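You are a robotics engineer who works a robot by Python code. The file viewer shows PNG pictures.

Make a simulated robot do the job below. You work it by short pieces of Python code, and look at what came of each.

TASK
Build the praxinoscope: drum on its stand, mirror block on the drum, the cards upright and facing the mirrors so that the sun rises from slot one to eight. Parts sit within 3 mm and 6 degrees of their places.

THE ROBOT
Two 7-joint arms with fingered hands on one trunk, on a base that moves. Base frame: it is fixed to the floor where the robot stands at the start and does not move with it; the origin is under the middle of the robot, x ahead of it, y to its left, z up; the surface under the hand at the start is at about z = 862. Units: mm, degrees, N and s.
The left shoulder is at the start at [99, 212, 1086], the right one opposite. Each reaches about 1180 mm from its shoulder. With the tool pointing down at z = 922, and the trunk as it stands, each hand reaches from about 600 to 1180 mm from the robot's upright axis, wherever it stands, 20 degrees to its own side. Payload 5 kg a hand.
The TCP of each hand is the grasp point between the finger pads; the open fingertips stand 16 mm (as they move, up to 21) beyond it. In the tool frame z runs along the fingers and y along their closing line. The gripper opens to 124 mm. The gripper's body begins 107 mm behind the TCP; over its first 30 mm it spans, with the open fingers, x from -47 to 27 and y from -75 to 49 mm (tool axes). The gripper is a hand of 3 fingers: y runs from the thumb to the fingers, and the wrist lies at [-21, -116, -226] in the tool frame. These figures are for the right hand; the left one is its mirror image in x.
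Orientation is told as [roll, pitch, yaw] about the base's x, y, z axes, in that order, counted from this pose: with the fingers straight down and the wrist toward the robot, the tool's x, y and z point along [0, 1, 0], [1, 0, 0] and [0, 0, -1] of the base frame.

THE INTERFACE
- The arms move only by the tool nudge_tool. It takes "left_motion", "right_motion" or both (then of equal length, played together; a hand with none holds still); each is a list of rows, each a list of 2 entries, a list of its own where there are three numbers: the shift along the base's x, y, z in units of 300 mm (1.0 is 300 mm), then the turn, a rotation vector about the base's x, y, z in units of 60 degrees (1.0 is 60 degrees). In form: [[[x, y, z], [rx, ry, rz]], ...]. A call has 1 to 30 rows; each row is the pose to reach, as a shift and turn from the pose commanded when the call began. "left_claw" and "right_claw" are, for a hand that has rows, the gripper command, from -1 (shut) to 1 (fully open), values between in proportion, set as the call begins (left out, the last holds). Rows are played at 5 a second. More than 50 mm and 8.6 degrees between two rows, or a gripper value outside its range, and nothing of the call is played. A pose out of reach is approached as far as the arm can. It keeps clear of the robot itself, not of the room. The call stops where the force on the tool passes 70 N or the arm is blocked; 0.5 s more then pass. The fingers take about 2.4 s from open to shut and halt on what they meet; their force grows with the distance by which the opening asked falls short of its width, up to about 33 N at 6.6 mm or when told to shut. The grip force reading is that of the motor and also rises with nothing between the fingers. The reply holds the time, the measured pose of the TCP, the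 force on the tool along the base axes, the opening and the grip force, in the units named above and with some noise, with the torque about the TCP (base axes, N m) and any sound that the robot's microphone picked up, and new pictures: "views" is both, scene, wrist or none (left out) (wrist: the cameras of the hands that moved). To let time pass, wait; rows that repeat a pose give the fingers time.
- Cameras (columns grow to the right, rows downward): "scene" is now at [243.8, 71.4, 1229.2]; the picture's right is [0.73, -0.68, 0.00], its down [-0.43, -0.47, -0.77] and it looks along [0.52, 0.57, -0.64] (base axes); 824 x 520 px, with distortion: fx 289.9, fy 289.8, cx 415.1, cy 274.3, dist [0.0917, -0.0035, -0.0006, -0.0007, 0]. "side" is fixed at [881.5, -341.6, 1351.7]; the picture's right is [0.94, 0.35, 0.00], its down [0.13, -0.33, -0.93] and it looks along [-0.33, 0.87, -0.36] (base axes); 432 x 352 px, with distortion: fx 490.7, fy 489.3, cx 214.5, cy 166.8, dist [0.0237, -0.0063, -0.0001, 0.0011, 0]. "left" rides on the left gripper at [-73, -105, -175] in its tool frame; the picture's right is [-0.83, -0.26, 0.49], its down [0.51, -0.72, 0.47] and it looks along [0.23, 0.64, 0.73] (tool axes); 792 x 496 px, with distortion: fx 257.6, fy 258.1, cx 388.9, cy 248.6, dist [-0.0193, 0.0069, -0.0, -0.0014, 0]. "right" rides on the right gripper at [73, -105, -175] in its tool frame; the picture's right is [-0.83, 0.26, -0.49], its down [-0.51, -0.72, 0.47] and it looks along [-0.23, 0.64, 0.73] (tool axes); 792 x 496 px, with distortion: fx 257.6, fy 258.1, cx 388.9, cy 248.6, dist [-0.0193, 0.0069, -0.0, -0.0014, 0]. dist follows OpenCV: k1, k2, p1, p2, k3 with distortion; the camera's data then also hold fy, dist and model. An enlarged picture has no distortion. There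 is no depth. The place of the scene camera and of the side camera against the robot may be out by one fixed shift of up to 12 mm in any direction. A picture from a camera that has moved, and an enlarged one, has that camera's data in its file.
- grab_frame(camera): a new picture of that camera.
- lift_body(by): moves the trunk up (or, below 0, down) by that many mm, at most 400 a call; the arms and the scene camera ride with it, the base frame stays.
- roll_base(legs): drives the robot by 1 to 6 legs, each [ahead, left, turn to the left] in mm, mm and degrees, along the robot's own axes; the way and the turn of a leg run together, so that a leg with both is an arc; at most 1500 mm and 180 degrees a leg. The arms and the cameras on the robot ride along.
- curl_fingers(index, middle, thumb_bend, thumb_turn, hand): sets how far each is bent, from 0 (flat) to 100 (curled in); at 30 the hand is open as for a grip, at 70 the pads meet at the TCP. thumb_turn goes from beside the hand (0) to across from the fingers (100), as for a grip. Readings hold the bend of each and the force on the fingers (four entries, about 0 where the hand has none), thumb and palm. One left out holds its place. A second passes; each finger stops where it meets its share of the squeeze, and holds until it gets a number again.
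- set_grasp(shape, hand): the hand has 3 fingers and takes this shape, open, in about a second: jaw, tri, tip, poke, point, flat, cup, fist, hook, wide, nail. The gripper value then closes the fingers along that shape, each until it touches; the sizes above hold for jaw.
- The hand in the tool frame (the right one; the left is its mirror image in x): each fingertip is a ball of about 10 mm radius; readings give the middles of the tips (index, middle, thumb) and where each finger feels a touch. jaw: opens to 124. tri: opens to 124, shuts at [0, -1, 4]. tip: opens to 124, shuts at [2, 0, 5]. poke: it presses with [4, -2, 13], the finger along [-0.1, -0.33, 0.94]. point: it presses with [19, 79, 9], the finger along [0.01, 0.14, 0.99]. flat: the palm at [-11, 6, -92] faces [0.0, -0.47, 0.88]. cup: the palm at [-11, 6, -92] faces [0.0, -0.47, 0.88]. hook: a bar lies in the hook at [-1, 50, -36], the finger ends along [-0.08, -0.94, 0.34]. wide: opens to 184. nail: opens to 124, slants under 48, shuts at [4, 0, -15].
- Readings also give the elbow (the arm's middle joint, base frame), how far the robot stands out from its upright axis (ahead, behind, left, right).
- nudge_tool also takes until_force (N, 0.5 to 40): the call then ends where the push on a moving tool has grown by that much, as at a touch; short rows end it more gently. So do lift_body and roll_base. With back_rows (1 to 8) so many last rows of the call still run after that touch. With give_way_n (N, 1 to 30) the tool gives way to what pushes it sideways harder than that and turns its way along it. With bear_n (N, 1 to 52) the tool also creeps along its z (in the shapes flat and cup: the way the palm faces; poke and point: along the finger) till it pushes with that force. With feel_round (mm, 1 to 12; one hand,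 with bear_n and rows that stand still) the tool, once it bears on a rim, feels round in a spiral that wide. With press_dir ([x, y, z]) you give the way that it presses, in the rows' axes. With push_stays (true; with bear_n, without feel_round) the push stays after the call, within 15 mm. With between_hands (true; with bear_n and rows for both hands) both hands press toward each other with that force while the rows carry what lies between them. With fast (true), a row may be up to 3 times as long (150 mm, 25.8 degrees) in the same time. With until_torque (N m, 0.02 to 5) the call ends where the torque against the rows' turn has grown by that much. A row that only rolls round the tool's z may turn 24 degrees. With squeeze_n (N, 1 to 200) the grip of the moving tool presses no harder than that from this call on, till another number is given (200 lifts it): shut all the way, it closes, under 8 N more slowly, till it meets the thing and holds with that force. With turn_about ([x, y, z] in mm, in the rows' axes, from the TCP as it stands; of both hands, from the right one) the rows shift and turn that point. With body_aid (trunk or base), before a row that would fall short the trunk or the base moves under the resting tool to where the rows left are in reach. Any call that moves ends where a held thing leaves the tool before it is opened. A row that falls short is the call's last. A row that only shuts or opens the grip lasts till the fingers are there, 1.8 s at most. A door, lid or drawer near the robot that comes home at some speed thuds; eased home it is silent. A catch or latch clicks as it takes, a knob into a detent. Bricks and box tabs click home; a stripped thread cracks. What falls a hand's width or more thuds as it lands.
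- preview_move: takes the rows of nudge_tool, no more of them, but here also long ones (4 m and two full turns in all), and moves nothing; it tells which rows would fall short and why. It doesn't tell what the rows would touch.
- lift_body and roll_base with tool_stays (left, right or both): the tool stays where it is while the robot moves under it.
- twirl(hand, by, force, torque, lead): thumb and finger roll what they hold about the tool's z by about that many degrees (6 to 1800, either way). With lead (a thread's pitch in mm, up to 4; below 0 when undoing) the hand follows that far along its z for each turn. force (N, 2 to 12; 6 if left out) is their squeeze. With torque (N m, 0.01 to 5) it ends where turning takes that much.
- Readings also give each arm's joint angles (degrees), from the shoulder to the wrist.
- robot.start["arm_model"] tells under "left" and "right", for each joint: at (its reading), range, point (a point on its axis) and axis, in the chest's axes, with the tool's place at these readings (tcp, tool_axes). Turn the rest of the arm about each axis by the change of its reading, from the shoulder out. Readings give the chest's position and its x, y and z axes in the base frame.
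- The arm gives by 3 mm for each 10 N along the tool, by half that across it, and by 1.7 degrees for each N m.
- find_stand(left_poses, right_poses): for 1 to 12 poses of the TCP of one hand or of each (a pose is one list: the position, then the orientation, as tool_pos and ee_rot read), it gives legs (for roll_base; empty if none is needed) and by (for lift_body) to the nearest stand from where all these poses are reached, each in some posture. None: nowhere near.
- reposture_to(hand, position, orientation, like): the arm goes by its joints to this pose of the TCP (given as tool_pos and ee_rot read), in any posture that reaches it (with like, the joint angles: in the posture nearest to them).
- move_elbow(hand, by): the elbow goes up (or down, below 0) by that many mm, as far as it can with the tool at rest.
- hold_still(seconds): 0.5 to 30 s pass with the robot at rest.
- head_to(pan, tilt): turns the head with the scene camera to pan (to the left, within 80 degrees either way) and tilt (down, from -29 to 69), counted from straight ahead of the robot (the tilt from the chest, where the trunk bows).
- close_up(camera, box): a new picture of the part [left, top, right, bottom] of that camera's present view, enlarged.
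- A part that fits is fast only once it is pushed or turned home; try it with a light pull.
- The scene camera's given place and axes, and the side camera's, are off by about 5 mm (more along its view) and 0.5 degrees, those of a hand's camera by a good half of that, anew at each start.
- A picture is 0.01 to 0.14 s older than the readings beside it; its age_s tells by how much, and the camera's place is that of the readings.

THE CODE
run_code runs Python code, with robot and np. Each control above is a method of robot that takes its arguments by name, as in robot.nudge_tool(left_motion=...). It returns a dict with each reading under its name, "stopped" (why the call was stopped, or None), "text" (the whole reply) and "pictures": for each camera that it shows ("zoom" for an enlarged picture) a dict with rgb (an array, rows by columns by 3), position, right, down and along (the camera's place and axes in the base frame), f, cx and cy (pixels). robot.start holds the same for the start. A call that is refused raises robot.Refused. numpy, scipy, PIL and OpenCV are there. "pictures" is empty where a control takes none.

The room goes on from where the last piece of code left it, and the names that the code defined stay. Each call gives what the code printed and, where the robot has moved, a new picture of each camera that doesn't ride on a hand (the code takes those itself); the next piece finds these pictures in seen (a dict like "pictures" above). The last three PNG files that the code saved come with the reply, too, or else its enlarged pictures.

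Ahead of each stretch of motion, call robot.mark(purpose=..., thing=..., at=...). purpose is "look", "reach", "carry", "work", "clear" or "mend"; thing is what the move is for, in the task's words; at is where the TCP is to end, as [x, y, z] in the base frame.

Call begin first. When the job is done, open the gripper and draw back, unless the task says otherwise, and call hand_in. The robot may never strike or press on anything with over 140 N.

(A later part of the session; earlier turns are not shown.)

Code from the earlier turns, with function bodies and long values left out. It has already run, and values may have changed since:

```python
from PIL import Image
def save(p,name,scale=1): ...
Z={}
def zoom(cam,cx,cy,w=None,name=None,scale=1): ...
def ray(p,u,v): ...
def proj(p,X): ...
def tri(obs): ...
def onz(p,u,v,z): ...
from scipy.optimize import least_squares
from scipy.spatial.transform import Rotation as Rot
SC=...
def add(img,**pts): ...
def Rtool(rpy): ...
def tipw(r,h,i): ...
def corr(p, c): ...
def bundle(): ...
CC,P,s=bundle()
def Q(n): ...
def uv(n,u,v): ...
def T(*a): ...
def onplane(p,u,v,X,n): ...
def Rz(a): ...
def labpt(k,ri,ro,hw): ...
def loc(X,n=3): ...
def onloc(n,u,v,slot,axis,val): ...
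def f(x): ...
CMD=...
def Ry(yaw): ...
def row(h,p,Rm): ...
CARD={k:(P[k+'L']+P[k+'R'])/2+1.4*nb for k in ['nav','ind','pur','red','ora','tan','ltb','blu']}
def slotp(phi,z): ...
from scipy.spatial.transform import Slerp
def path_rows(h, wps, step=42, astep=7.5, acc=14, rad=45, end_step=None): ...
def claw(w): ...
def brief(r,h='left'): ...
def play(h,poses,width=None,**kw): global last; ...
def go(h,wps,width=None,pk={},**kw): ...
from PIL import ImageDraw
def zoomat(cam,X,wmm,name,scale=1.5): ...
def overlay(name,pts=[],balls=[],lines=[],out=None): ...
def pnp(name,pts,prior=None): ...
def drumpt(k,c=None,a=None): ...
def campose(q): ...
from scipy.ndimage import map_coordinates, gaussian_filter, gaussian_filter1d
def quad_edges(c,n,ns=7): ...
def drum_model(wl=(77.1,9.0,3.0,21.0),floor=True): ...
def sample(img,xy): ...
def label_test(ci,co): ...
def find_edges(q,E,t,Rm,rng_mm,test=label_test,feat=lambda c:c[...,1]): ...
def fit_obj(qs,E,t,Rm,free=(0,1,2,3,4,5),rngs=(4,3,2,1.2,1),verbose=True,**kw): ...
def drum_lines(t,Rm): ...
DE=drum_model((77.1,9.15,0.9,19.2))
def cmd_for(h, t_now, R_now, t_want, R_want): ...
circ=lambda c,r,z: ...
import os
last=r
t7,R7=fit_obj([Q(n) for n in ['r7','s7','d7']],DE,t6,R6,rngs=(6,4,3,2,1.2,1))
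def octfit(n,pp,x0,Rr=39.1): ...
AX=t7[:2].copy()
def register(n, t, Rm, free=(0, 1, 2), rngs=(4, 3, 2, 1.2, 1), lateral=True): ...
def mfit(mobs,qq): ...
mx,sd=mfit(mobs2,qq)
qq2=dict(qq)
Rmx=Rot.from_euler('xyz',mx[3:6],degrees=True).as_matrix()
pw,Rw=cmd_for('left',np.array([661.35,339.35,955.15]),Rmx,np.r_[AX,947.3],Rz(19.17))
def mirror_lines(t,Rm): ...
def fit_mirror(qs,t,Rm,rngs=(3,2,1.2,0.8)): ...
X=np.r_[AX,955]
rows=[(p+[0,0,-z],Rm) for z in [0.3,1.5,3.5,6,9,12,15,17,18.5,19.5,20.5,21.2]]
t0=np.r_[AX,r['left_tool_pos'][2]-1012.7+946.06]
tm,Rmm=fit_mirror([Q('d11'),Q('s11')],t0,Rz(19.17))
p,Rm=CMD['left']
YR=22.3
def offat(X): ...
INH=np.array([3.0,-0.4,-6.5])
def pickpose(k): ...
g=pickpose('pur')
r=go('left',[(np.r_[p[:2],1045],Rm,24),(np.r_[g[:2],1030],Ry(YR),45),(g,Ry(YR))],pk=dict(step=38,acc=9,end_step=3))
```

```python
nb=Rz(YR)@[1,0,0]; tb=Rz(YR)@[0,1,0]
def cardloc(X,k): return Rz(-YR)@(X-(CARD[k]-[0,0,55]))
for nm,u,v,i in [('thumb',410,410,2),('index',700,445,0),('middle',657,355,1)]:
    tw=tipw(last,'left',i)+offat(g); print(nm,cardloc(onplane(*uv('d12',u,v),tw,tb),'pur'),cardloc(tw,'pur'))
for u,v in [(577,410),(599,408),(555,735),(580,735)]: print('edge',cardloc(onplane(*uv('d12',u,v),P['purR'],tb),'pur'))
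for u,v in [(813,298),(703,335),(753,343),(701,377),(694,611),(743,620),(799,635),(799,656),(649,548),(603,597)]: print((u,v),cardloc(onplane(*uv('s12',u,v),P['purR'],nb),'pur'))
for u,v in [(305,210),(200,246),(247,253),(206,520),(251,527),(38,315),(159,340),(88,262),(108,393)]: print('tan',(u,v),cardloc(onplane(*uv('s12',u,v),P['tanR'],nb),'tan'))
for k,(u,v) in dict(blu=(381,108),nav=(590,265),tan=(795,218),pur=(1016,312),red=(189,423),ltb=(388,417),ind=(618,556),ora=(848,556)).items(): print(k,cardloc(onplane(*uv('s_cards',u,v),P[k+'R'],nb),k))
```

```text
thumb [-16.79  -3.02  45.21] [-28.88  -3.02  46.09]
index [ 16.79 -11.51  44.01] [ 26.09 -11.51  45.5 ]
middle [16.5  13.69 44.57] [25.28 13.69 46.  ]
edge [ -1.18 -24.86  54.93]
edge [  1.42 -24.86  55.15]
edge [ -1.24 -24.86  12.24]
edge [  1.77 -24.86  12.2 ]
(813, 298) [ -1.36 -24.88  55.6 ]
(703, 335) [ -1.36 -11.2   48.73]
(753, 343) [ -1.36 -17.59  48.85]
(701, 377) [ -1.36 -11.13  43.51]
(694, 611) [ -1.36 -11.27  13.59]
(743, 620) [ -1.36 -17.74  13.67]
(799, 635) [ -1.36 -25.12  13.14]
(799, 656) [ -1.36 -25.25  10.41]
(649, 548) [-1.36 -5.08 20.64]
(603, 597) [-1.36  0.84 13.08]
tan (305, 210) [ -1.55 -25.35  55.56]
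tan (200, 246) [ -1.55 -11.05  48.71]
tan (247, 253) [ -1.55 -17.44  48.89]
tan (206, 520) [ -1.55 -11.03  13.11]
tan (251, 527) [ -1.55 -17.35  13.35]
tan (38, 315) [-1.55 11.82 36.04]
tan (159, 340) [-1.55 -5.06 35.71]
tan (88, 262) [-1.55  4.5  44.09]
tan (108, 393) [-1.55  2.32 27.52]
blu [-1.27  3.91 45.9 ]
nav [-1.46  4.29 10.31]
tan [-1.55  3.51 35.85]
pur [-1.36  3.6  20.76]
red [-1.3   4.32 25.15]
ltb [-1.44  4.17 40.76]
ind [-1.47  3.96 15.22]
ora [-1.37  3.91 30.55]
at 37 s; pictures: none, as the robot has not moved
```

```python
def bright_test(ci,co): return (ci.min(1)>85)&(ci.min(1)>co.min(1)+20)&(ci.max(1)-ci.min(1)<0.3*ci.max(1))
def dark_test(ci,co): return (ci.max(1)<75)&(co.max(1)>ci.max(1)+30)&(ci.max(1)-ci.min(1)<22)
def sun_test(ci,co): return (ci[:,0]>90)&(ci[:,2]<0.45*ci[:,0])&(ci[:,1]>0.68*ci[:,0])
fmin=lambda c:c.min(-1); fneg=lambda c:-c.max(-1); fsun=lambda c:c[...,1]-c[...,2]*0.6
RANK=dict(nav=1,ind=2,pur=3,red=4,ora=5,tan=6,ltb=7,blu=8)
def card_model(k):
    pack=lambda E:[np.array(x,float) for x in zip(*E)]
    h=1.45; Wq=[];Bq=[]
    for i in range(7):
        z0=13.0+5.07*i; z1=z0+5.07
        (Wq if i%2==0 else Bq).extend(quad_edges([(-h,-17.45,z0),(-h,-11.05,z0),(-h,-11.05,z1),(-h,-17.45,z1)],(-1,0,0),3))
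    zs=10.2+5.08*(RANK[k]-1); Sn=[]
    for a in np.linspace(0,2*np.pi,28,endpoint=False):
        o=np.array([0,np.cos(a),np.sin(a)]); X=np.array([-h,3.8,zs])+7.85*o
        if 13.6<X[2]<54: Sn.append((X,np.array([0,-np.sin(a),np.cos(a)]),o,(-1,0,0)))
    Bd=[]
    for sx in(-1,1):
        for sy in (-1,1):
            for z in np.linspace(2,53,22): Bd.append(((sx*h,sy*25,z),(0,0,1),(sx,0,0),(0,sy,0)))
        for y in np.linspace(-23,23,18): Bd.append(((sx*h,y,55),(0,1,0),(sx,0,0),(0,0,1)))
    return [(pack(Wq),bright_test,fmin),(pack(Bq),dark_test,fneg),(pack(Sn),sun_test,fsun),(pack(Bd),bright_test,fmin)]
def fit_card(qs,k,t,Rm,rngs=(3.5,2.5,2,1.3,1,.8),free=range(6),verbose=True,zmin=None):
    G=card_model(k); t=np.array(t,float); free=list(free)
    if zmin is not None: G=[([e[E[0][:,2]>zmin] for e in E],a,b) for E,a,b in G]
    for rg in rngs:
        M=[(q,E)+find_edges(q,E,t,Rm,rg,test=ts,feat=ft) for q in qs for E,ts,ft in G]
        def upd(x):
            y=np.zeros(6); y[free]=x; dR=Rot.from_rotvec(np.radians(y[3:])).as_matrix(); c=t+Rm@[0,0,30]
            return c+y[:3]+dR@(t-c),dR@Rm
        def f(x):
            t2,R2=upd(x); return np.concatenate([np.sum((proj(q,E[0][I]@R2.T+t2)-U)*n,1)/ppm for q,E,I,U,n,ppm in M if len(I)]+[x*0.02])
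        o=least_squares(f,np.zeros(len(free)),loss='cauchy',f_scale=rg/4); t,Rm=upd(o.x)
    if verbose: print('  card n',[len(m[2]) for m in M],'med',round(float(np.median(abs(o.fun))),3),t,Rot.from_matrix(Rm).as_euler('xyz',degrees=True))
    return t,Rm
def card_lines(t,Rm):
    h=1.45; Ls=[[(-h,-25,0),(-h,25,0),(-h,25,55),(-h,-25,55),(-h,-25,0),(h,-25,0),(h,-25,55),(h,25,55)],[(-h,-17.45,13),(-h,-11.05,13),(-h,-11.05,48.5),(-h,-17.45,48.5),(-h,-17.45,13)]]
    return [np.array(l)@Rm.T+t for l in Ls]
tc=CARD['pur']-[0,0,55]
fit_card([Q('d12'),Q('s12')],'pur',tc,Rz(YR),zmin=13); tl,Rl=fit_card([Q('l12')],'pur',tc-offat(tc)+[0,0,2],Rz(YR),zmin=13)
def intool(t,Rm,r): Rt=Rtool(r['left_ee_rot']); return Rt.T@(t-np.array(r['left_tool_pos'])),Rt.T@Rm
print('in tool',intool(tl+Rl@[0,0,44],Rl,last)[0])
p,Rm=CMD['left']
r=play('left',[(p+[0,0,-1],Rm)]*5,width=0,squeeze_n=10)
zoomat('left',CARD['pur']+[0,0,-22],150,'l13',1.5)
zoomat('side',CARD['pur']+[0,0,-15],130,'d13',2.5)
zoomat('scene',CARD['pur']+[0,0,-15],150,'s13',1.5); os.remove('s13.png')
t13,R13=fit_card([Q('d13'),Q('s13')],'pur',tc,Rz(YR),zmin=13); tl,Rl=fit_card([Q('l13')],'pur',tl,Rl,zmin=13); print('in tool',intool(tl+Rl@[0,0,44],Rl,last)[0])
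overlay('d13',lines=card_lines(t13,R13)); overlay('l13',lines=card_lines(tl,Rl))
```

```text
card n [0, 0, 0, 61, 45, 36, 11, 44] med 0.083 [724.05 545.57 907.85] [-0.23  0.23 22.18]
  card n [43, 30, 23, 25] med 0.046 [722.98 547.99 907.91] [-0.46  0.5  21.9 ]
in tool [3.98 2.07 5.99]
t 38.1 stop None pos [722.9, 543.9, 957.5] rot [0.0, 0.1, 22.1] F [0.3, 0.2, 1.4] T [0.04, 0.0, 0.02] w 0.1 grip 5.7 elbow [196.4, 675.7, 1161.0]
  tips [[-9.3, 7.4, 6.1], [16.0, 9.5, 4.8], [-0.2, -12.4, 4.1]] ff [1.8, 0.7, 0.0, 0.0, 2.3, 0.1] joints [-2.9, 101.3, 44.1, 107.4, 71.2, -67.4, 52.6] chest [81.4, 1.1, 1098.7] []
  card n [0, 0, 0, 66, 43, 33, 15, 33] med 0.077 [724.3  545.62 907.73] [-0.37 -1.97 22.1 ]
  card n [40, 30, 4, 23] med 0.045 [723.24 547.84 907.73] [-0.52 -1.46 22.  ]
in tool [3.93 0.69 5.79]
at 38 s; pictures: scene, side, d13.png, l13.png
```

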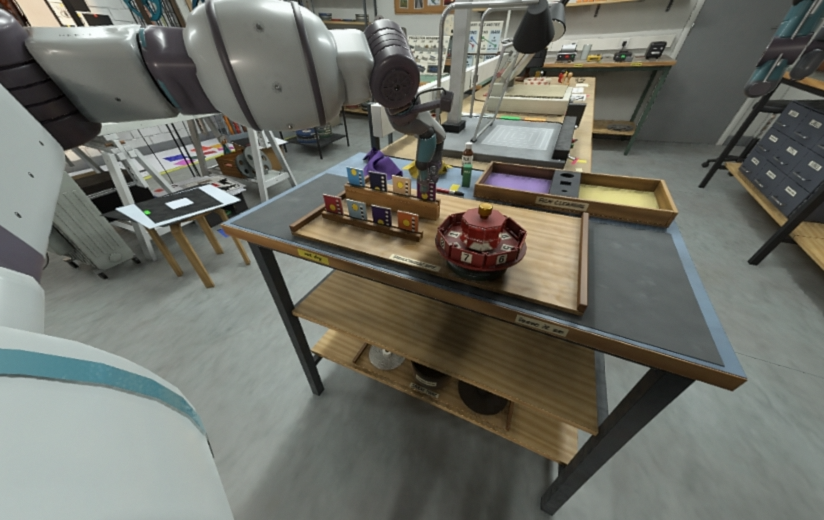

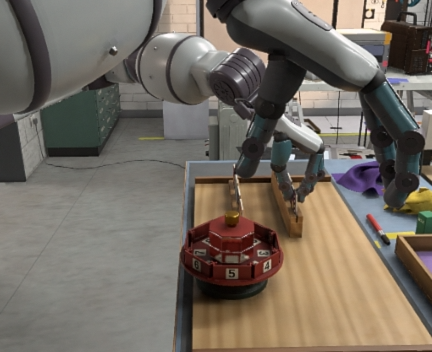

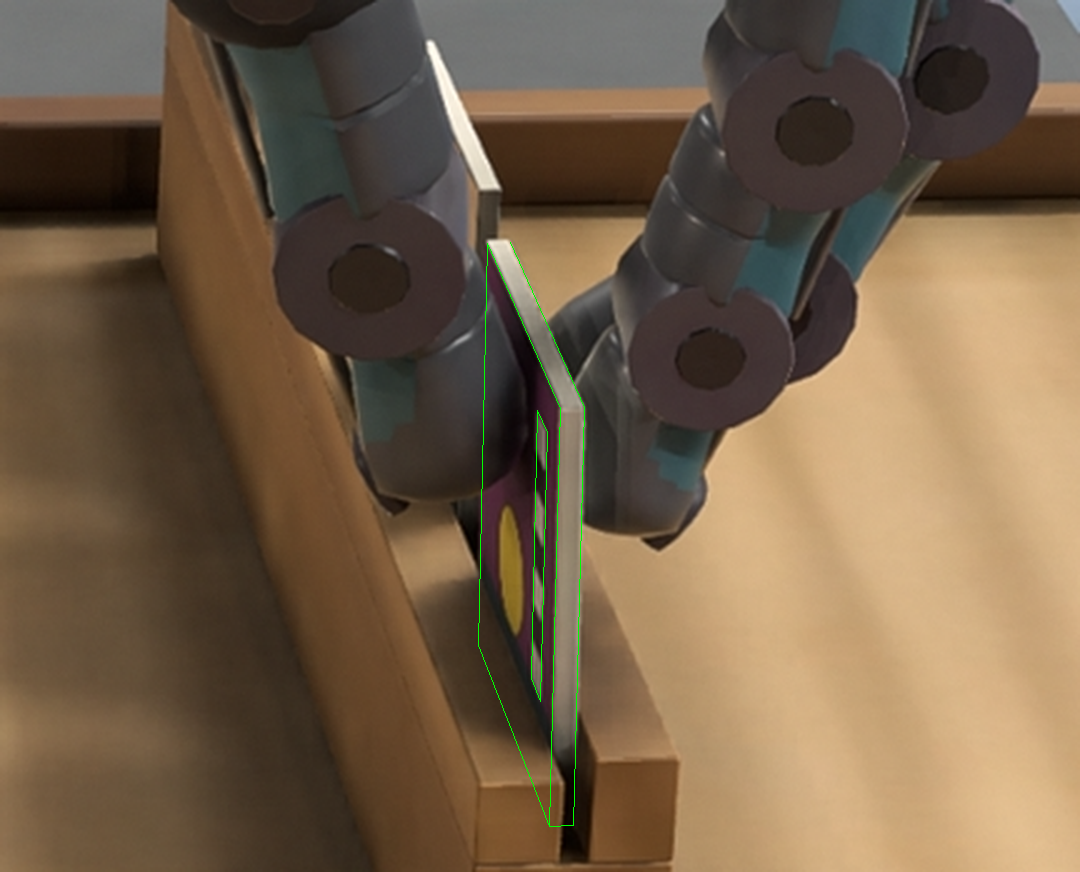

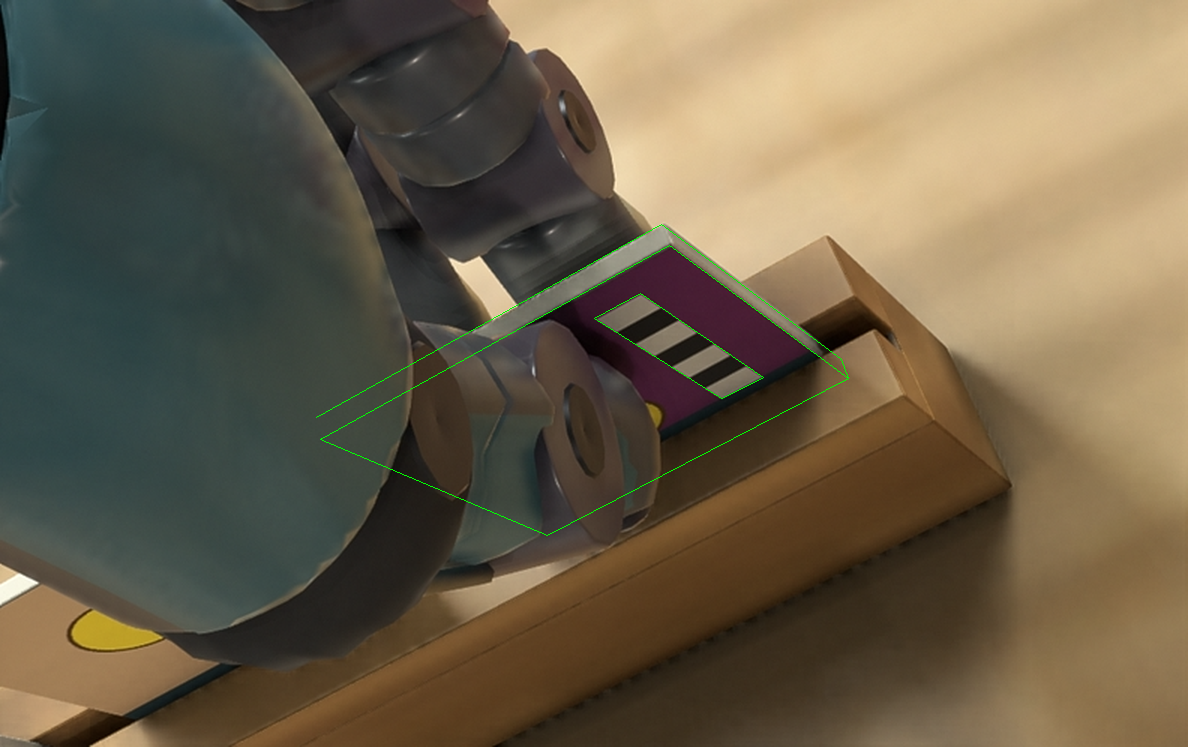

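```python
DZ=923.52; AX=np.array([662.72,337.6]); PHI=19.19   # drum floor height, axis, and the direction of slot 3
def slot_pose(phi,z): return np.r_[AX+72*np.array([np.cos(np.radians(phi)),np.sin(np.radians(phi))]),z],Rz(phi)
def carry(t_now,R_now,phi,name,dOFF,zh=956):
    p,Rm=CMD['left']; tw,Rw=slot_pose(phi,zh)
    dR=Rw@R_now.T; pe=tw+dR@(p+offat(p)-t_now)-offat(tw)+dOFF; Re=dR@Rm
    robot.mark(purpose='carry',thing=name,at=[float(pe[0]),float(pe[1]),float(pe[2]-zh+DZ)])
    top=1056
    return go('left',[(p+[0,0,22],Rm,1),(np.r_[p[:2],top],Rm,55),(np.r_[pe[:2],top],Re,24),(pe,Re)],pk=dict(step=38,acc=6,end_step=3))
r=carry(t13,Rz(22.1),PHI,'card 3 (purple) into slot 3',np.zeros(3))
def look_slot(tag,k,t0,R0_,dyaw,keep=('d','l'),rngs=(4,3,2.5,2,1.3,1,.8),zmin=None):
    X=np.r_[AX+(t0[:2]-AX)*0.35,955]
    zoomat('side',X,205,'d'+tag,2.5); zoomat('scene',X,215,'s'+tag,1.5); zoomat('left',np.r_[AX+(t0[:2]-AX)*0.3+[10,-25],940],235,'l'+tag,1.5)
    td,Rd=fit_obj([Q('d'+tag),Q('s'+tag)],DE,np.r_[AX,DZ],Rz(dyaw),rngs=(6,4,3,2,1.2,1))
    a=Rot.from_matrix(Rd).as_euler('xyz',degrees=True)[2]; td0=np.r_[AX,DZ]
    qs={'d':register('d'+tag,td0,Rz(a)),'s':register('s'+tag,td0,Rz(a)),'l':register('l'+tag,td0,Rz(a),free=range(6),rngs=(6,4,3,2,1.2,1),lateral=False)}
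    tc,Rc=fit_card([qs['l']],k,t0,R0_,rngs=(6,5)+rngs,zmin=zmin)
    t2,R2=fit_card([qs['d'],qs['s']],k,tc,Rc,rngs=rngs,zmin=zmin)
    tc,Rc=fit_card(list(qs.values()),k,t2,R2,rngs=rngs[2:],zmin=zmin)
    for c in 'dsl':
        if c in keep: overlay_q(c+tag,qs[c],card_lines(tc,Rc))
        else: os.remove(c+tag+'.png')
    return tc,Rc,a
def overlay_q(name,q,lines):
    s=SC[name]; im=Image.fromarray(Z[name]['rgb'].astype(np.uint8)); im=im.resize((int(im.width*s),int(im.height*s)),Image.LANCZOS); d=ImageDraw.Draw(im)
    for Ln in lines: d.line([tuple(x) for x in (proj(q,Ln)+.5)*s-.5],fill=(0,255,0))
    im.save(name+'.png')
def slot_err(tc,Rc,phi):
    e=Rz(-phi)@(tc-slot_pose(phi,DZ)[0]); a=Rot.from_matrix(Rz(-phi)@Rc).as_euler('xyz',degrees=True)
    print('bottom edge: radial, along, height',e,' roll, lean, yaw',a); return e,a
tc,Rc,DY=look_slot('14','pur',*slot_pose(PHI,956),PHI,keep='dsl'); slot_err(tc,Rc,DY)
```

```text
t 41.4 stop None pos [729.6, 361.7, 1005.0] rot [0.1, 0.2, 19.6] F [-0.2, 0.0, 0.2] T [-0.04, 0.02, 0.0] w 0.1 grip 9.4 elbow [273.2, 625.3, 1258.2]
  tips [[-8.5, 6.1, 6.2], [15.1, 8.6, 4.3], [1.0, -11.2, 3.3]] ff [6.7, 2.8, 0.0, 0.0, 9.6, 0.1] joints [-4.0, 117.3, 48.0, 115.7, 75.7, -70.5, 71.2] chest [82.6, -0.5, 1098.2] []
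  n [163, 127] med 0.103 pos [662.77 337.66 923.51] rpy [-0.06 -0.05 19.13]
  n [164] med 0.093 pos [663.02 336.9  924.04] rpy [ 0.    0.   19.13]
  n [128] med 0.082 pos [661.31 336.85 924.58] rpy [ 0.    0.   19.13]
  n [82] med 0.063 pos [662.42 339.71 925.06] rpy [ 1.06  0.47 19.33]
  card n [10, 24, 4, 37] med 0.053 [726.77 361.19 954.34] [-1.38  4.28 13.96]
  card n [0, 0, 0, 57, 17, 25, 15, 0] med 0.055 [726.44 359.53 957.38] [-0.04  4.04 14.66]
  card n [0, 0, 0, 58, 0, 0, 9, 0, 10, 23, 4, 35] med 0.041 [726.21 360.73 955.57] [-1.29  4.09 14.47]
bottom edge: radial, along, height [-4.44  1.05 32.05]  roll, lean, yaw [-1.29  4.09 -4.66]
at 41 s; pictures: scene, side, d14.png, s14.png, l14.png
```

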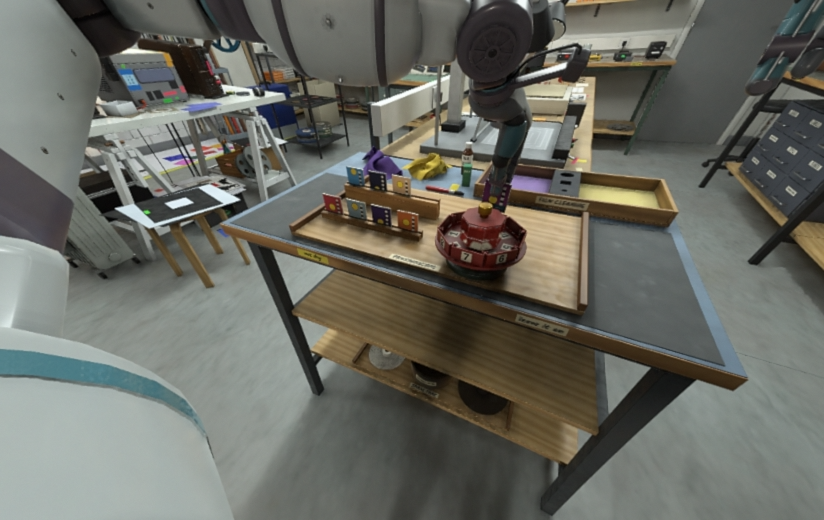

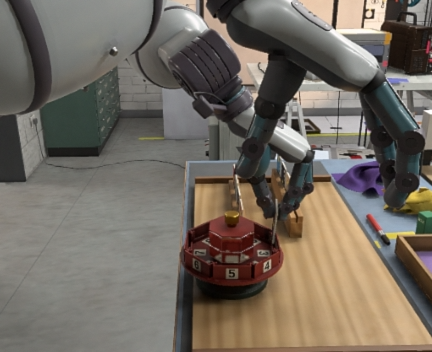

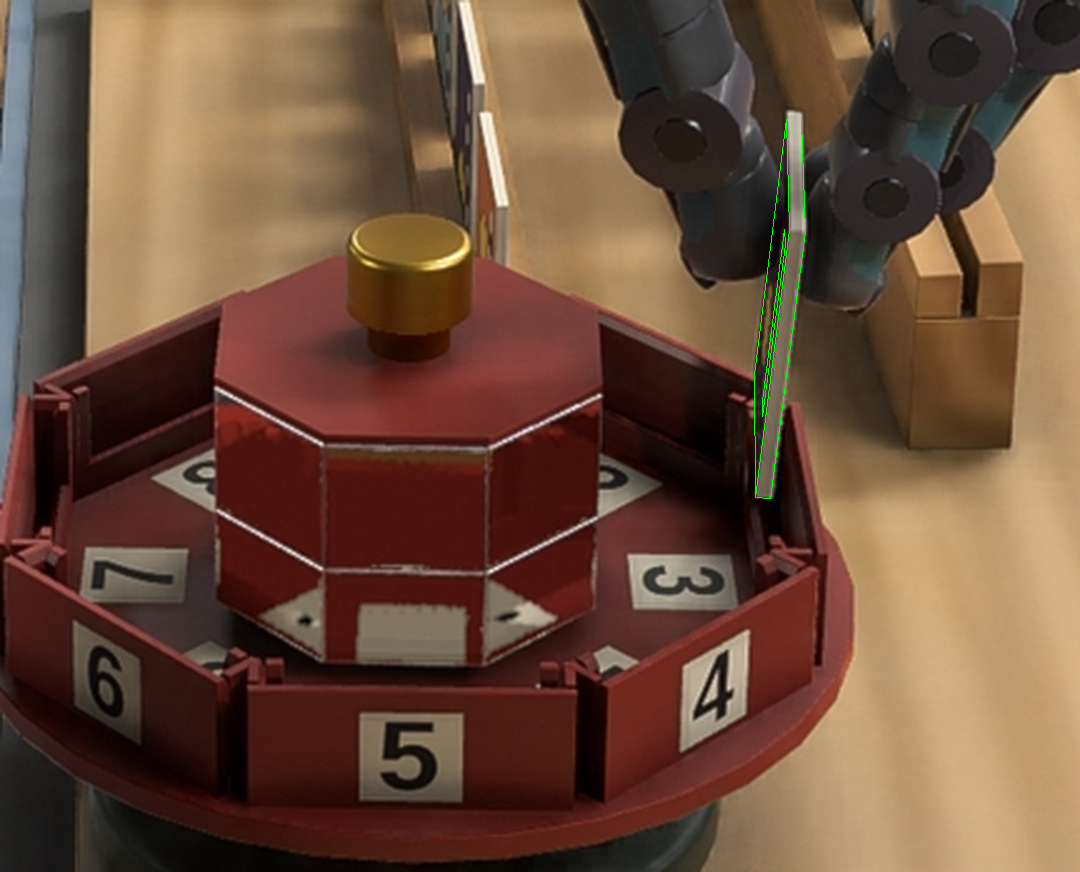

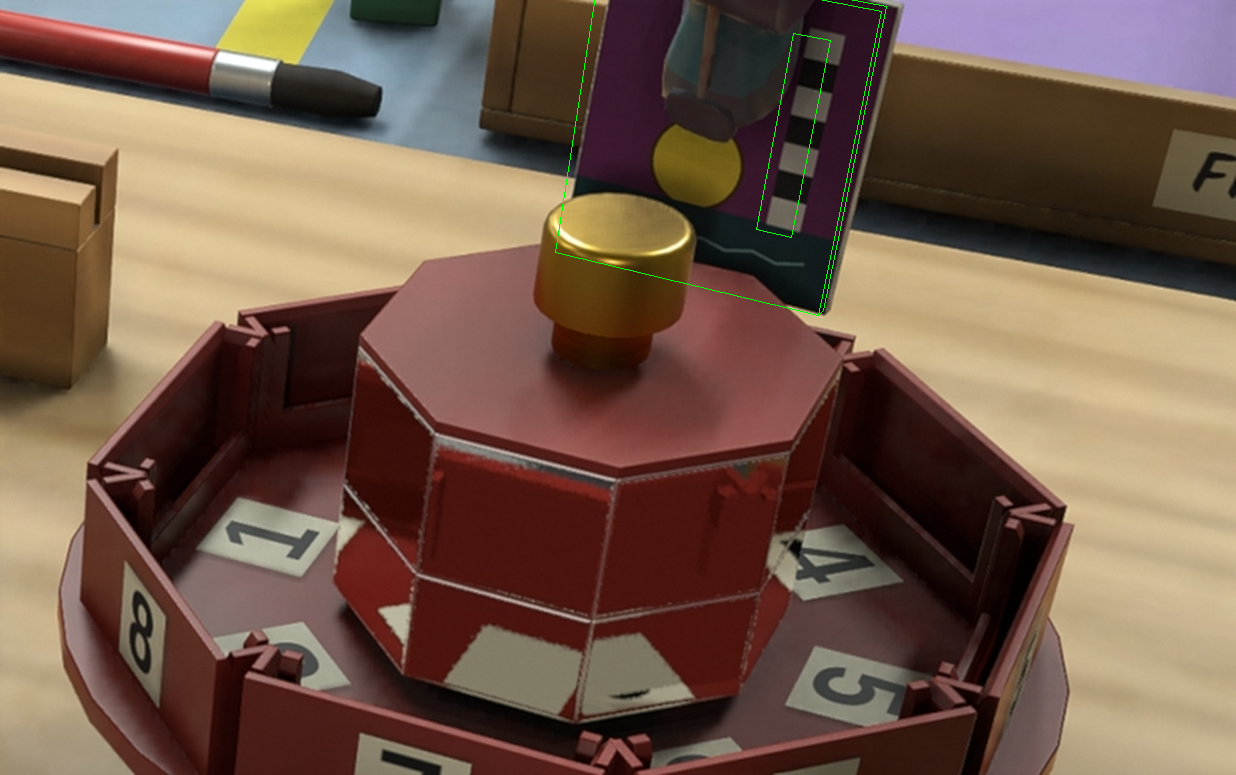

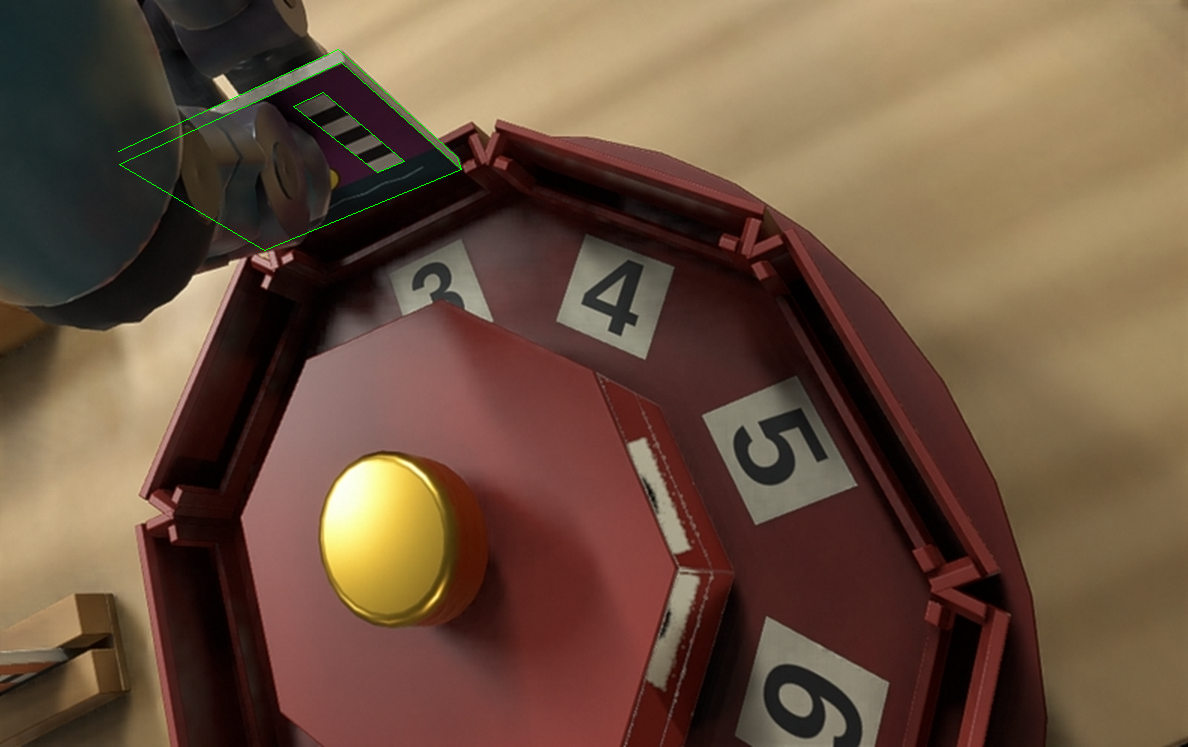

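```python
def bright_test(ci,co): return (ci.min(1)>55)&(ci.min(1)>co.min(1)+16)&(ci.max(1)-ci.min(1)<0.3*ci.max(1))
def dark_test(ci,co): return (ci.max(1)<70)&(co.max(1)>ci.max(1)+22)&(ci.max(1)-ci.min(1)<20)
def sun_test(ci,co): return (ci[:,0]>70)&(ci[:,2]<0.45*ci[:,0])&(ci[:,1]>0.68*ci[:,0])
td0=np.r_[AX,DZ]
qs={'d':register('d14',td0,Rz(DY)),'s':register('s14',td0,Rz(DY)),'l':register('l14',td0,Rz(DY),free=(0,1,2,5),lateral=False)}
t2,R2=fit_card([qs['d'],qs['s']],'pur',np.array([726.44,359.53,957.38]),Rc)
t1,R1=fit_card([qs['l']],'pur',t2,R2)
fit_card([qs['l'],qs['d']],'pur',t2,R2); fit_card([qs['l'],qs['s']],'pur',t2,R2)
tc,Rc=fit_card(list(qs.values()),'pur',t2,R2); slot_err(tc,Rc,DY)
def uvq(n,q,u,v): s=SC[n]; return q,(u+.5)/s-.5,(v+.5)/s-.5
for nm,o in [('bottom right front',[('d',756,498),('s',824,314),('l',461,170)]),('top right front',[('d',789,233),('s',893,9),('l',344,65)])]:
    X,rr=tri([uvq(c+'14',qs[c],u,v) for c,u,v in o]); print(nm,X,rr,Rc.T@(X-tc))
for c in 'dsl': overlay_q(c+'14',qs[c],card_lines(tc,Rc)+drum_lines(td0,Rz(DY)))
```

```text
n [164] med 0.093 pos [663.02 336.9  924.04] rpy [ 0.    0.   19.13]
  n [128] med 0.082 pos [661.31 336.85 924.58] rpy [ 0.    0.   19.13]
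  n [83] med 0.055 pos [662.42 339.7  924.57] rpy [ 0.    0.   19.25]
  card n [0, 0, 0, 80, 43, 32, 17, 0] med 0.07 [726.68 359.7  957.36] [ 0.13  3.76 14.68]
  card n [38, 28, 5, 45] med 0.054 [726.5  359.9  956.64] [-0.26  4.38 13.83]
  card n [38, 28, 5, 38, 0, 0, 0, 80] med 0.051 [726.3  359.98 956.94] [ 0.01  4.12 14.75]
  card n [37, 28, 5, 45, 43, 32, 17, 0] med 0.085 [726.46 359.43 957.5 ] [-0.23  4.19 12.95]
  card n [0, 0, 0, 80, 43, 33, 17, 0, 39, 28, 5, 42] med 0.111 [726.3  359.52 957.3 ] [-0.25  4.17 14.61]
bottom edge: radial, along, height [-4.75 -0.12 33.78]  roll, lean, yaw [-0.25  4.17 -4.52]
bottom right front [731.37 335.4  956.65] [0.1, 0.2, 0.2] [ -1.12 -24.62  -0.84]
top right front [ 734.86  336.35 1011.71] [0.2, 0.4, 0.2] [ -1.52 -24.82  54.33]
at 41 s; pictures: d14.png, s14.png, l14.png
```

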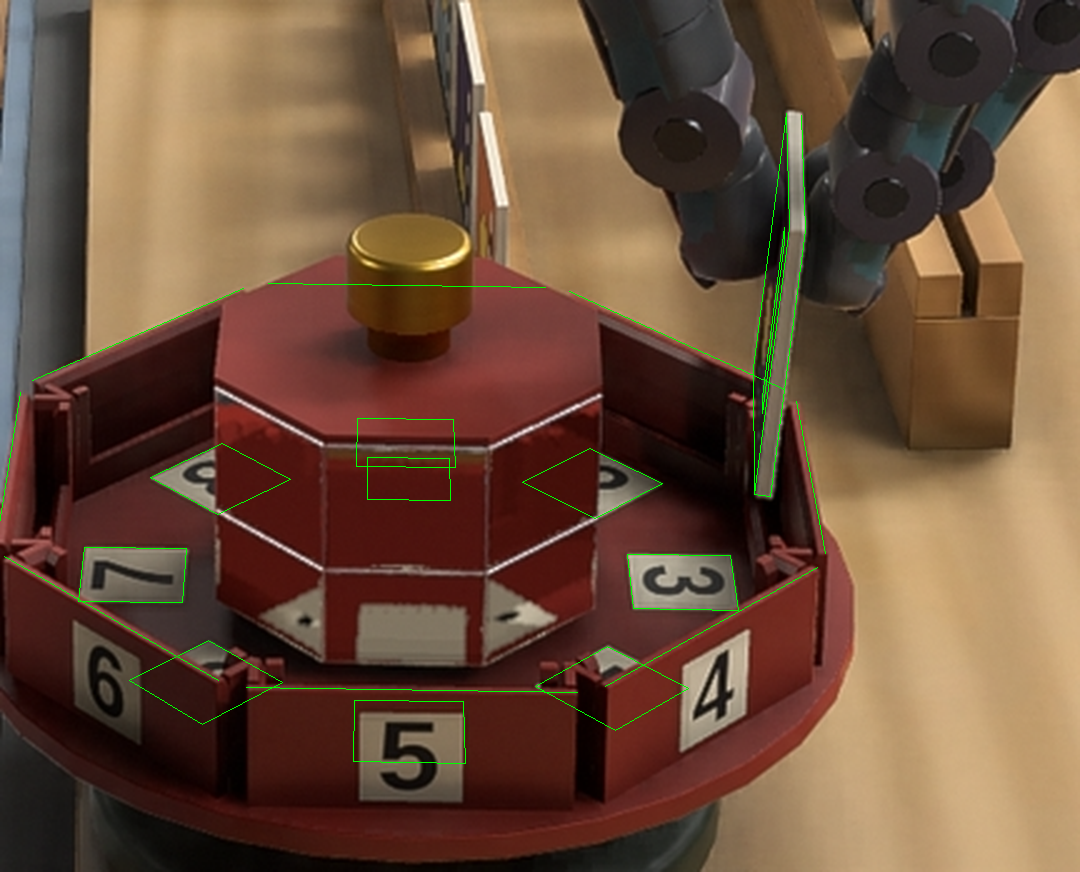

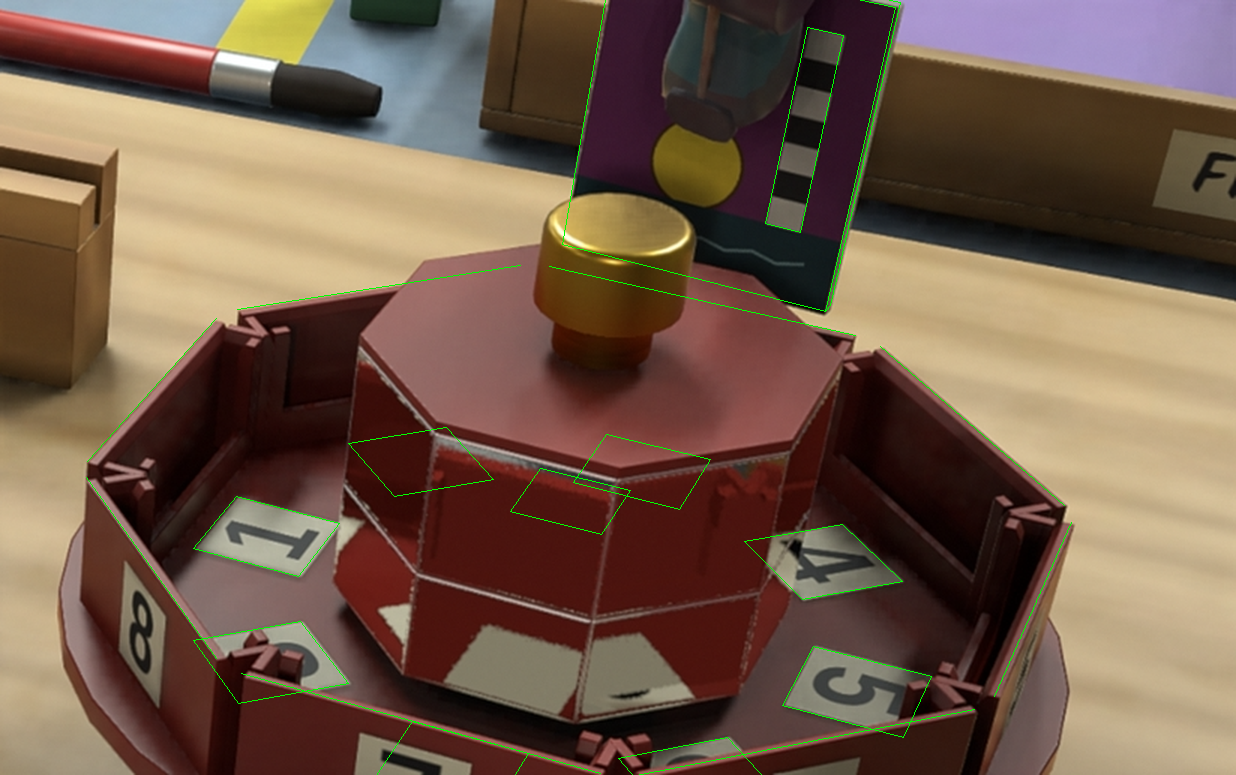

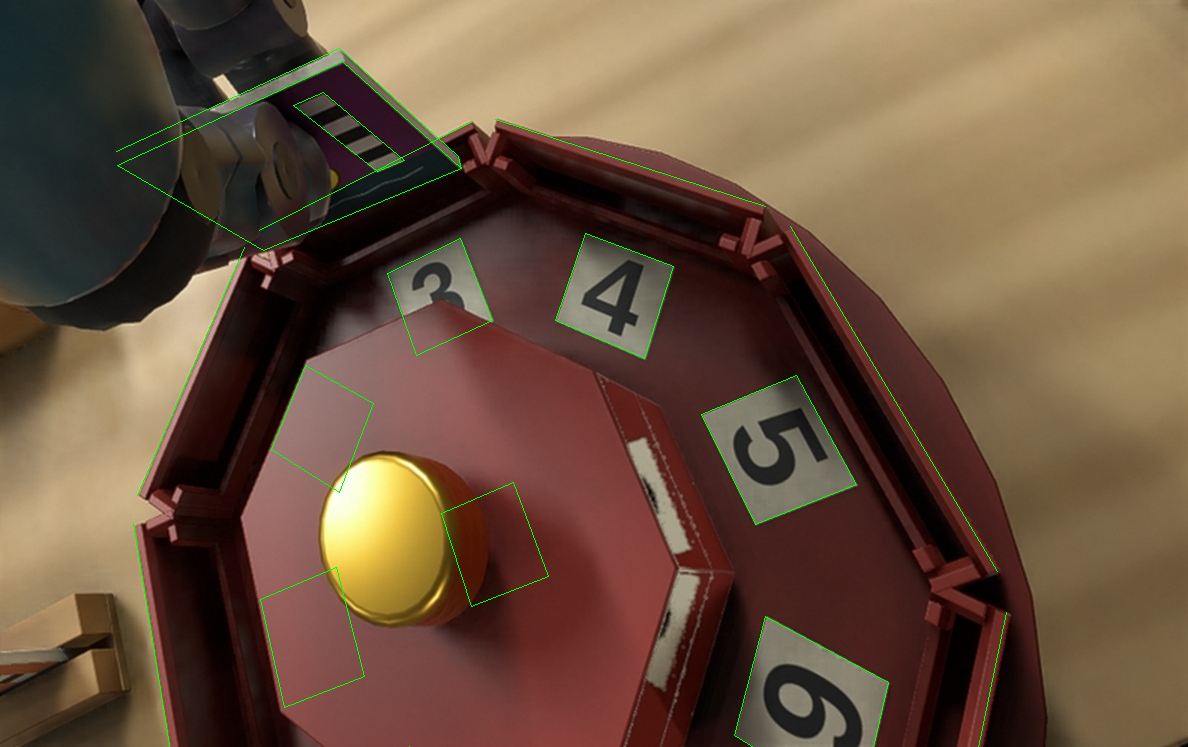

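```python
def look_slot(tag,k,t0,R0_,dyaw,keep='d',zmin=None):
    X=np.r_[AX+(t0[:2]-AX)*0.35,965]
    zoomat('side',X,205,'d'+tag,2.5); zoomat('scene',X,225,'s'+tag,1.5); zoomat('left',np.r_[AX+(t0[:2]-AX)*0.3+[10,-25],940],250,'l'+tag,1.5)
    td0=np.r_[AX,DZ]
    td,Rd=fit_obj([Q('d'+tag),Q('s'+tag)],DE,td0,Rz(dyaw),rngs=(6,4,3,2,1.2,1))
    a=Rot.from_matrix(Rd).as_euler('xyz',degrees=True)[2]
    qs={'d':register('d'+tag,td0,Rz(a)),'s':register('s'+tag,td0,Rz(a)),'l':register('l'+tag,td0,Rz(a),free=(0,1,2,5),rngs=(6,4,3,2,1.2,1),lateral=False)}
    t1,R1=fit_card([qs['l']],k,t0,R0_,rngs=(6,5,4,3,2,1.3,1,.8),zmin=zmin)
    t2,R2=fit_card([qs['d'],qs['s']],k,t1,R1,zmin=zmin)
    tc,Rc=fit_card(list(qs.values()),k,t2,R2,rngs=(2,1.3,1,.8),zmin=zmin)
    for c in 'dsl':
        if c in keep: overlay_q(c+tag,qs[c],card_lines(tc,Rc))
        else: os.remove(c+tag+'.png')
    globals()['QS']=qs
    return tc+Rc@[0,0.2,0],Rc,a
INHAND=[intool(tc-offat(tc),Rc,last)]
pw,Rw=cmd_for('left',tc+Rc@[0,.2,0],Rc,*slot_pose(DY,951.5))
r=go('left',[(pw,Rw)],pk=dict(step=8,astep=2,acc=3,end_step=2))
tc,Rc,DY=look_slot('15','pur',*slot_pose(DY,951.5),DY,keep='dl'); e,a=slot_err(tc,Rc,DY)
```

```text
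t 42.9 stop None pos [731.5, 362.2, 998.5] rot [0.0, -4.1, 23.6] F [0.5, 0.7, -0.7] T [0.02, 0.0, 0.0] w 0.1 grip 9.4 elbow [273.7, 624.7, 1257.1]
  tips [[-8.5, 6.1, 6.2], [15.1, 8.6, 4.3], [0.0, -10.4, 3.8]] ff [7.0, 2.6, 0.1, 0.0, 9.5, 0.0] joints [-3.9, 117.4, 46.9, 118.6, 69.1, -71.8, 79.3] chest [82.5, -0.6, 1098.2] []
  n [157, 103] med 0.11 pos [662.77 337.64 923.53] rpy [-0.08 -0.04 19.12]
  n [159] med 0.096 pos [662.95 337.12 923.92] rpy [ 0.    0.   19.12]
  n [103] med 0.103 pos [661.36 336.78 924.57] rpy [ 0.    0.   19.12]
  n [70] med 0.063 pos [662.03 339.04 925.57] rpy [ 0.    0.   19.14]
  card n [37, 28, 4, 39] med 0.041 [731.56 361.7  950.68] [ 0.43 -0.07 18.64]
  card n [0, 0, 0, 73, 44, 35, 14, 12] med 0.074 [731.32 361.42 951.52] [ 0.76 -0.57 19.1 ]
  card n [0, 0, 0, 73, 43, 34, 14, 12, 37, 28, 4, 32] med 0.07 [731.27 361.36 951.51] [ 0.6  -0.48 19.11]
bottom edge: radial, along, height [ 0.55  0.19 27.99]  roll, lean, yaw [ 0.6  -0.48 -0.02]
at 43 s; pictures: scene, side, d15.png, l15.png
```

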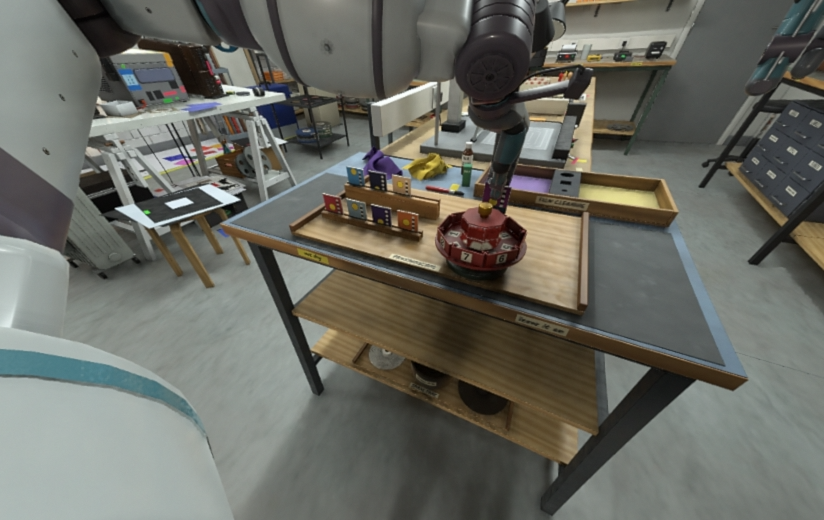

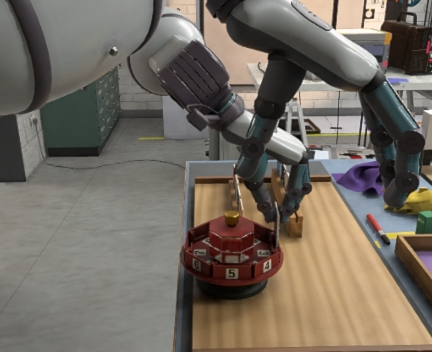

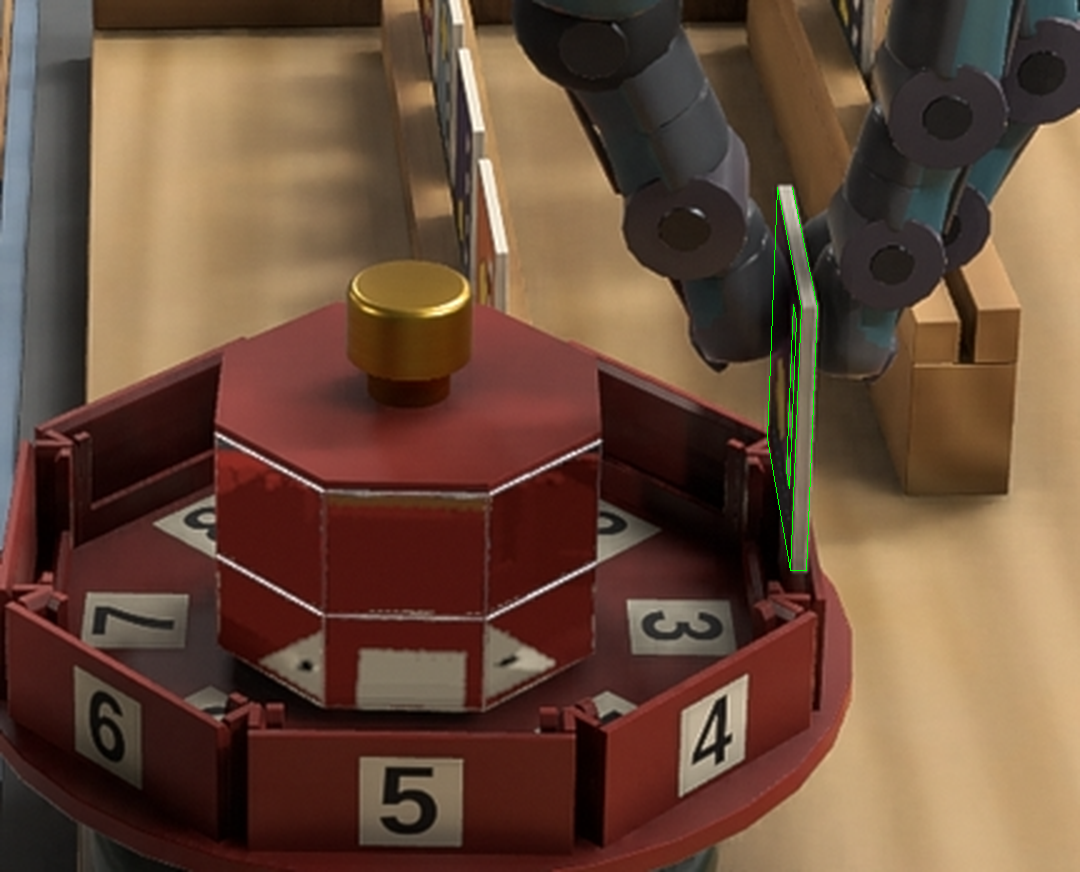

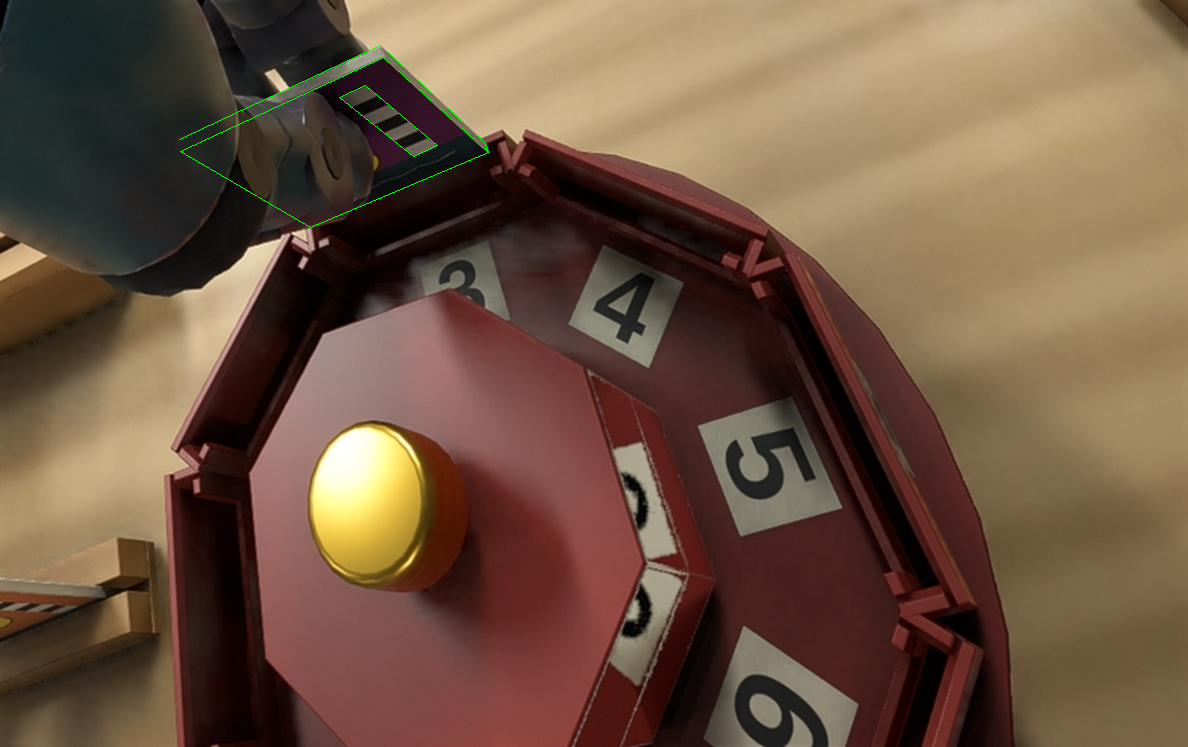

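```python
def insert(tc,Rc,phi,force=3.5):
    h=tc[2]-0.75-DZ
    pw,Rw=cmd_for('left',tc,Rc,*slot_pose(phi,tc[2]))
    p,Rm=CMD['left']; sl=Slerp([0,1],Rot.from_matrix([Rm,Rw])); gap=h-24
    zs=[0.15*gap,0.45*gap,0.8*gap]+list(gap+np.array([1.5,4.5,9,13.5,18,21,23,24.2,25]))
    rows=[(p+(pw-p)*min(1,(i+1)/2)+[0,0,-z],sl(min(1,(i+1)/2)).as_matrix()) for i,z in enumerate(zs)]
    return play('left',rows,until_force=force)
z0=last['left_tool_pos'][2]
r=insert(tc,Rc,DY)
tc,Rc,DY=look_slot('16','pur',*slot_pose(DY,tc[2]+r['left_tool_pos'][2]-z0),DY,keep='dl',zmin=13); e,a=slot_err(tc,Rc,DY)
```

```text
t 45.6 stop None pos [730.0, 363.9, 971.3] rot [-0.7, -3.8, 24.1] F [0.3, -0.2, 0.1] T [-0.01, 0.0, -0.01] w 0.1 grip 9.7 elbow [278.8, 628.4, 1245.7]
  tips [[-8.5, 6.1, 6.2], [15.1, 8.6, 4.3], [0.0, -10.4, 3.8]] ff [6.9, 2.6, 0.1, 0.0, 9.6, 0.1] joints [-5.6, 116.8, 45.7, 119.4, 66.7, -70.2, 81.8] chest [82.5, -0.6, 1098.2] []
  n [141, 106] med 0.102 pos [662.78 337.68 923.53] rpy [-0.07 -0.06 19.12]
  n [140] med 0.114 pos [663.04 336.91 924.06] rpy [ 0.    0.   19.12]
  n [108] med 0.093 pos [661.25 336.84 924.68] rpy [ 0.    0.   19.12]
  n [61] med 0.058 pos [660.45 340.28 924.76] rpy [ 0.   0.  19.3]
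  card n [12, 15, 0, 20] med 0.098 [725.96 372.05 925.15] [13.66  0.17 27.75]
  card n [0, 0, 0, 59, 12, 14, 0, 14] med 0.057 [731.09 361.79 924.15] [ 0.11 -0.39 19.65]
  card n [0, 0, 0, 59, 13, 15, 0, 15, 13, 19, 0, 33] med 0.073 [731.23 361.55 924.18] [-0.03 -0.43 19.65]
bottom edge: radial, along, height [0.58 0.39 0.66]  roll, lean, yaw [-0.03 -0.43  0.53]
at 46 s; pictures: scene, side, d16.png, l16.png
```

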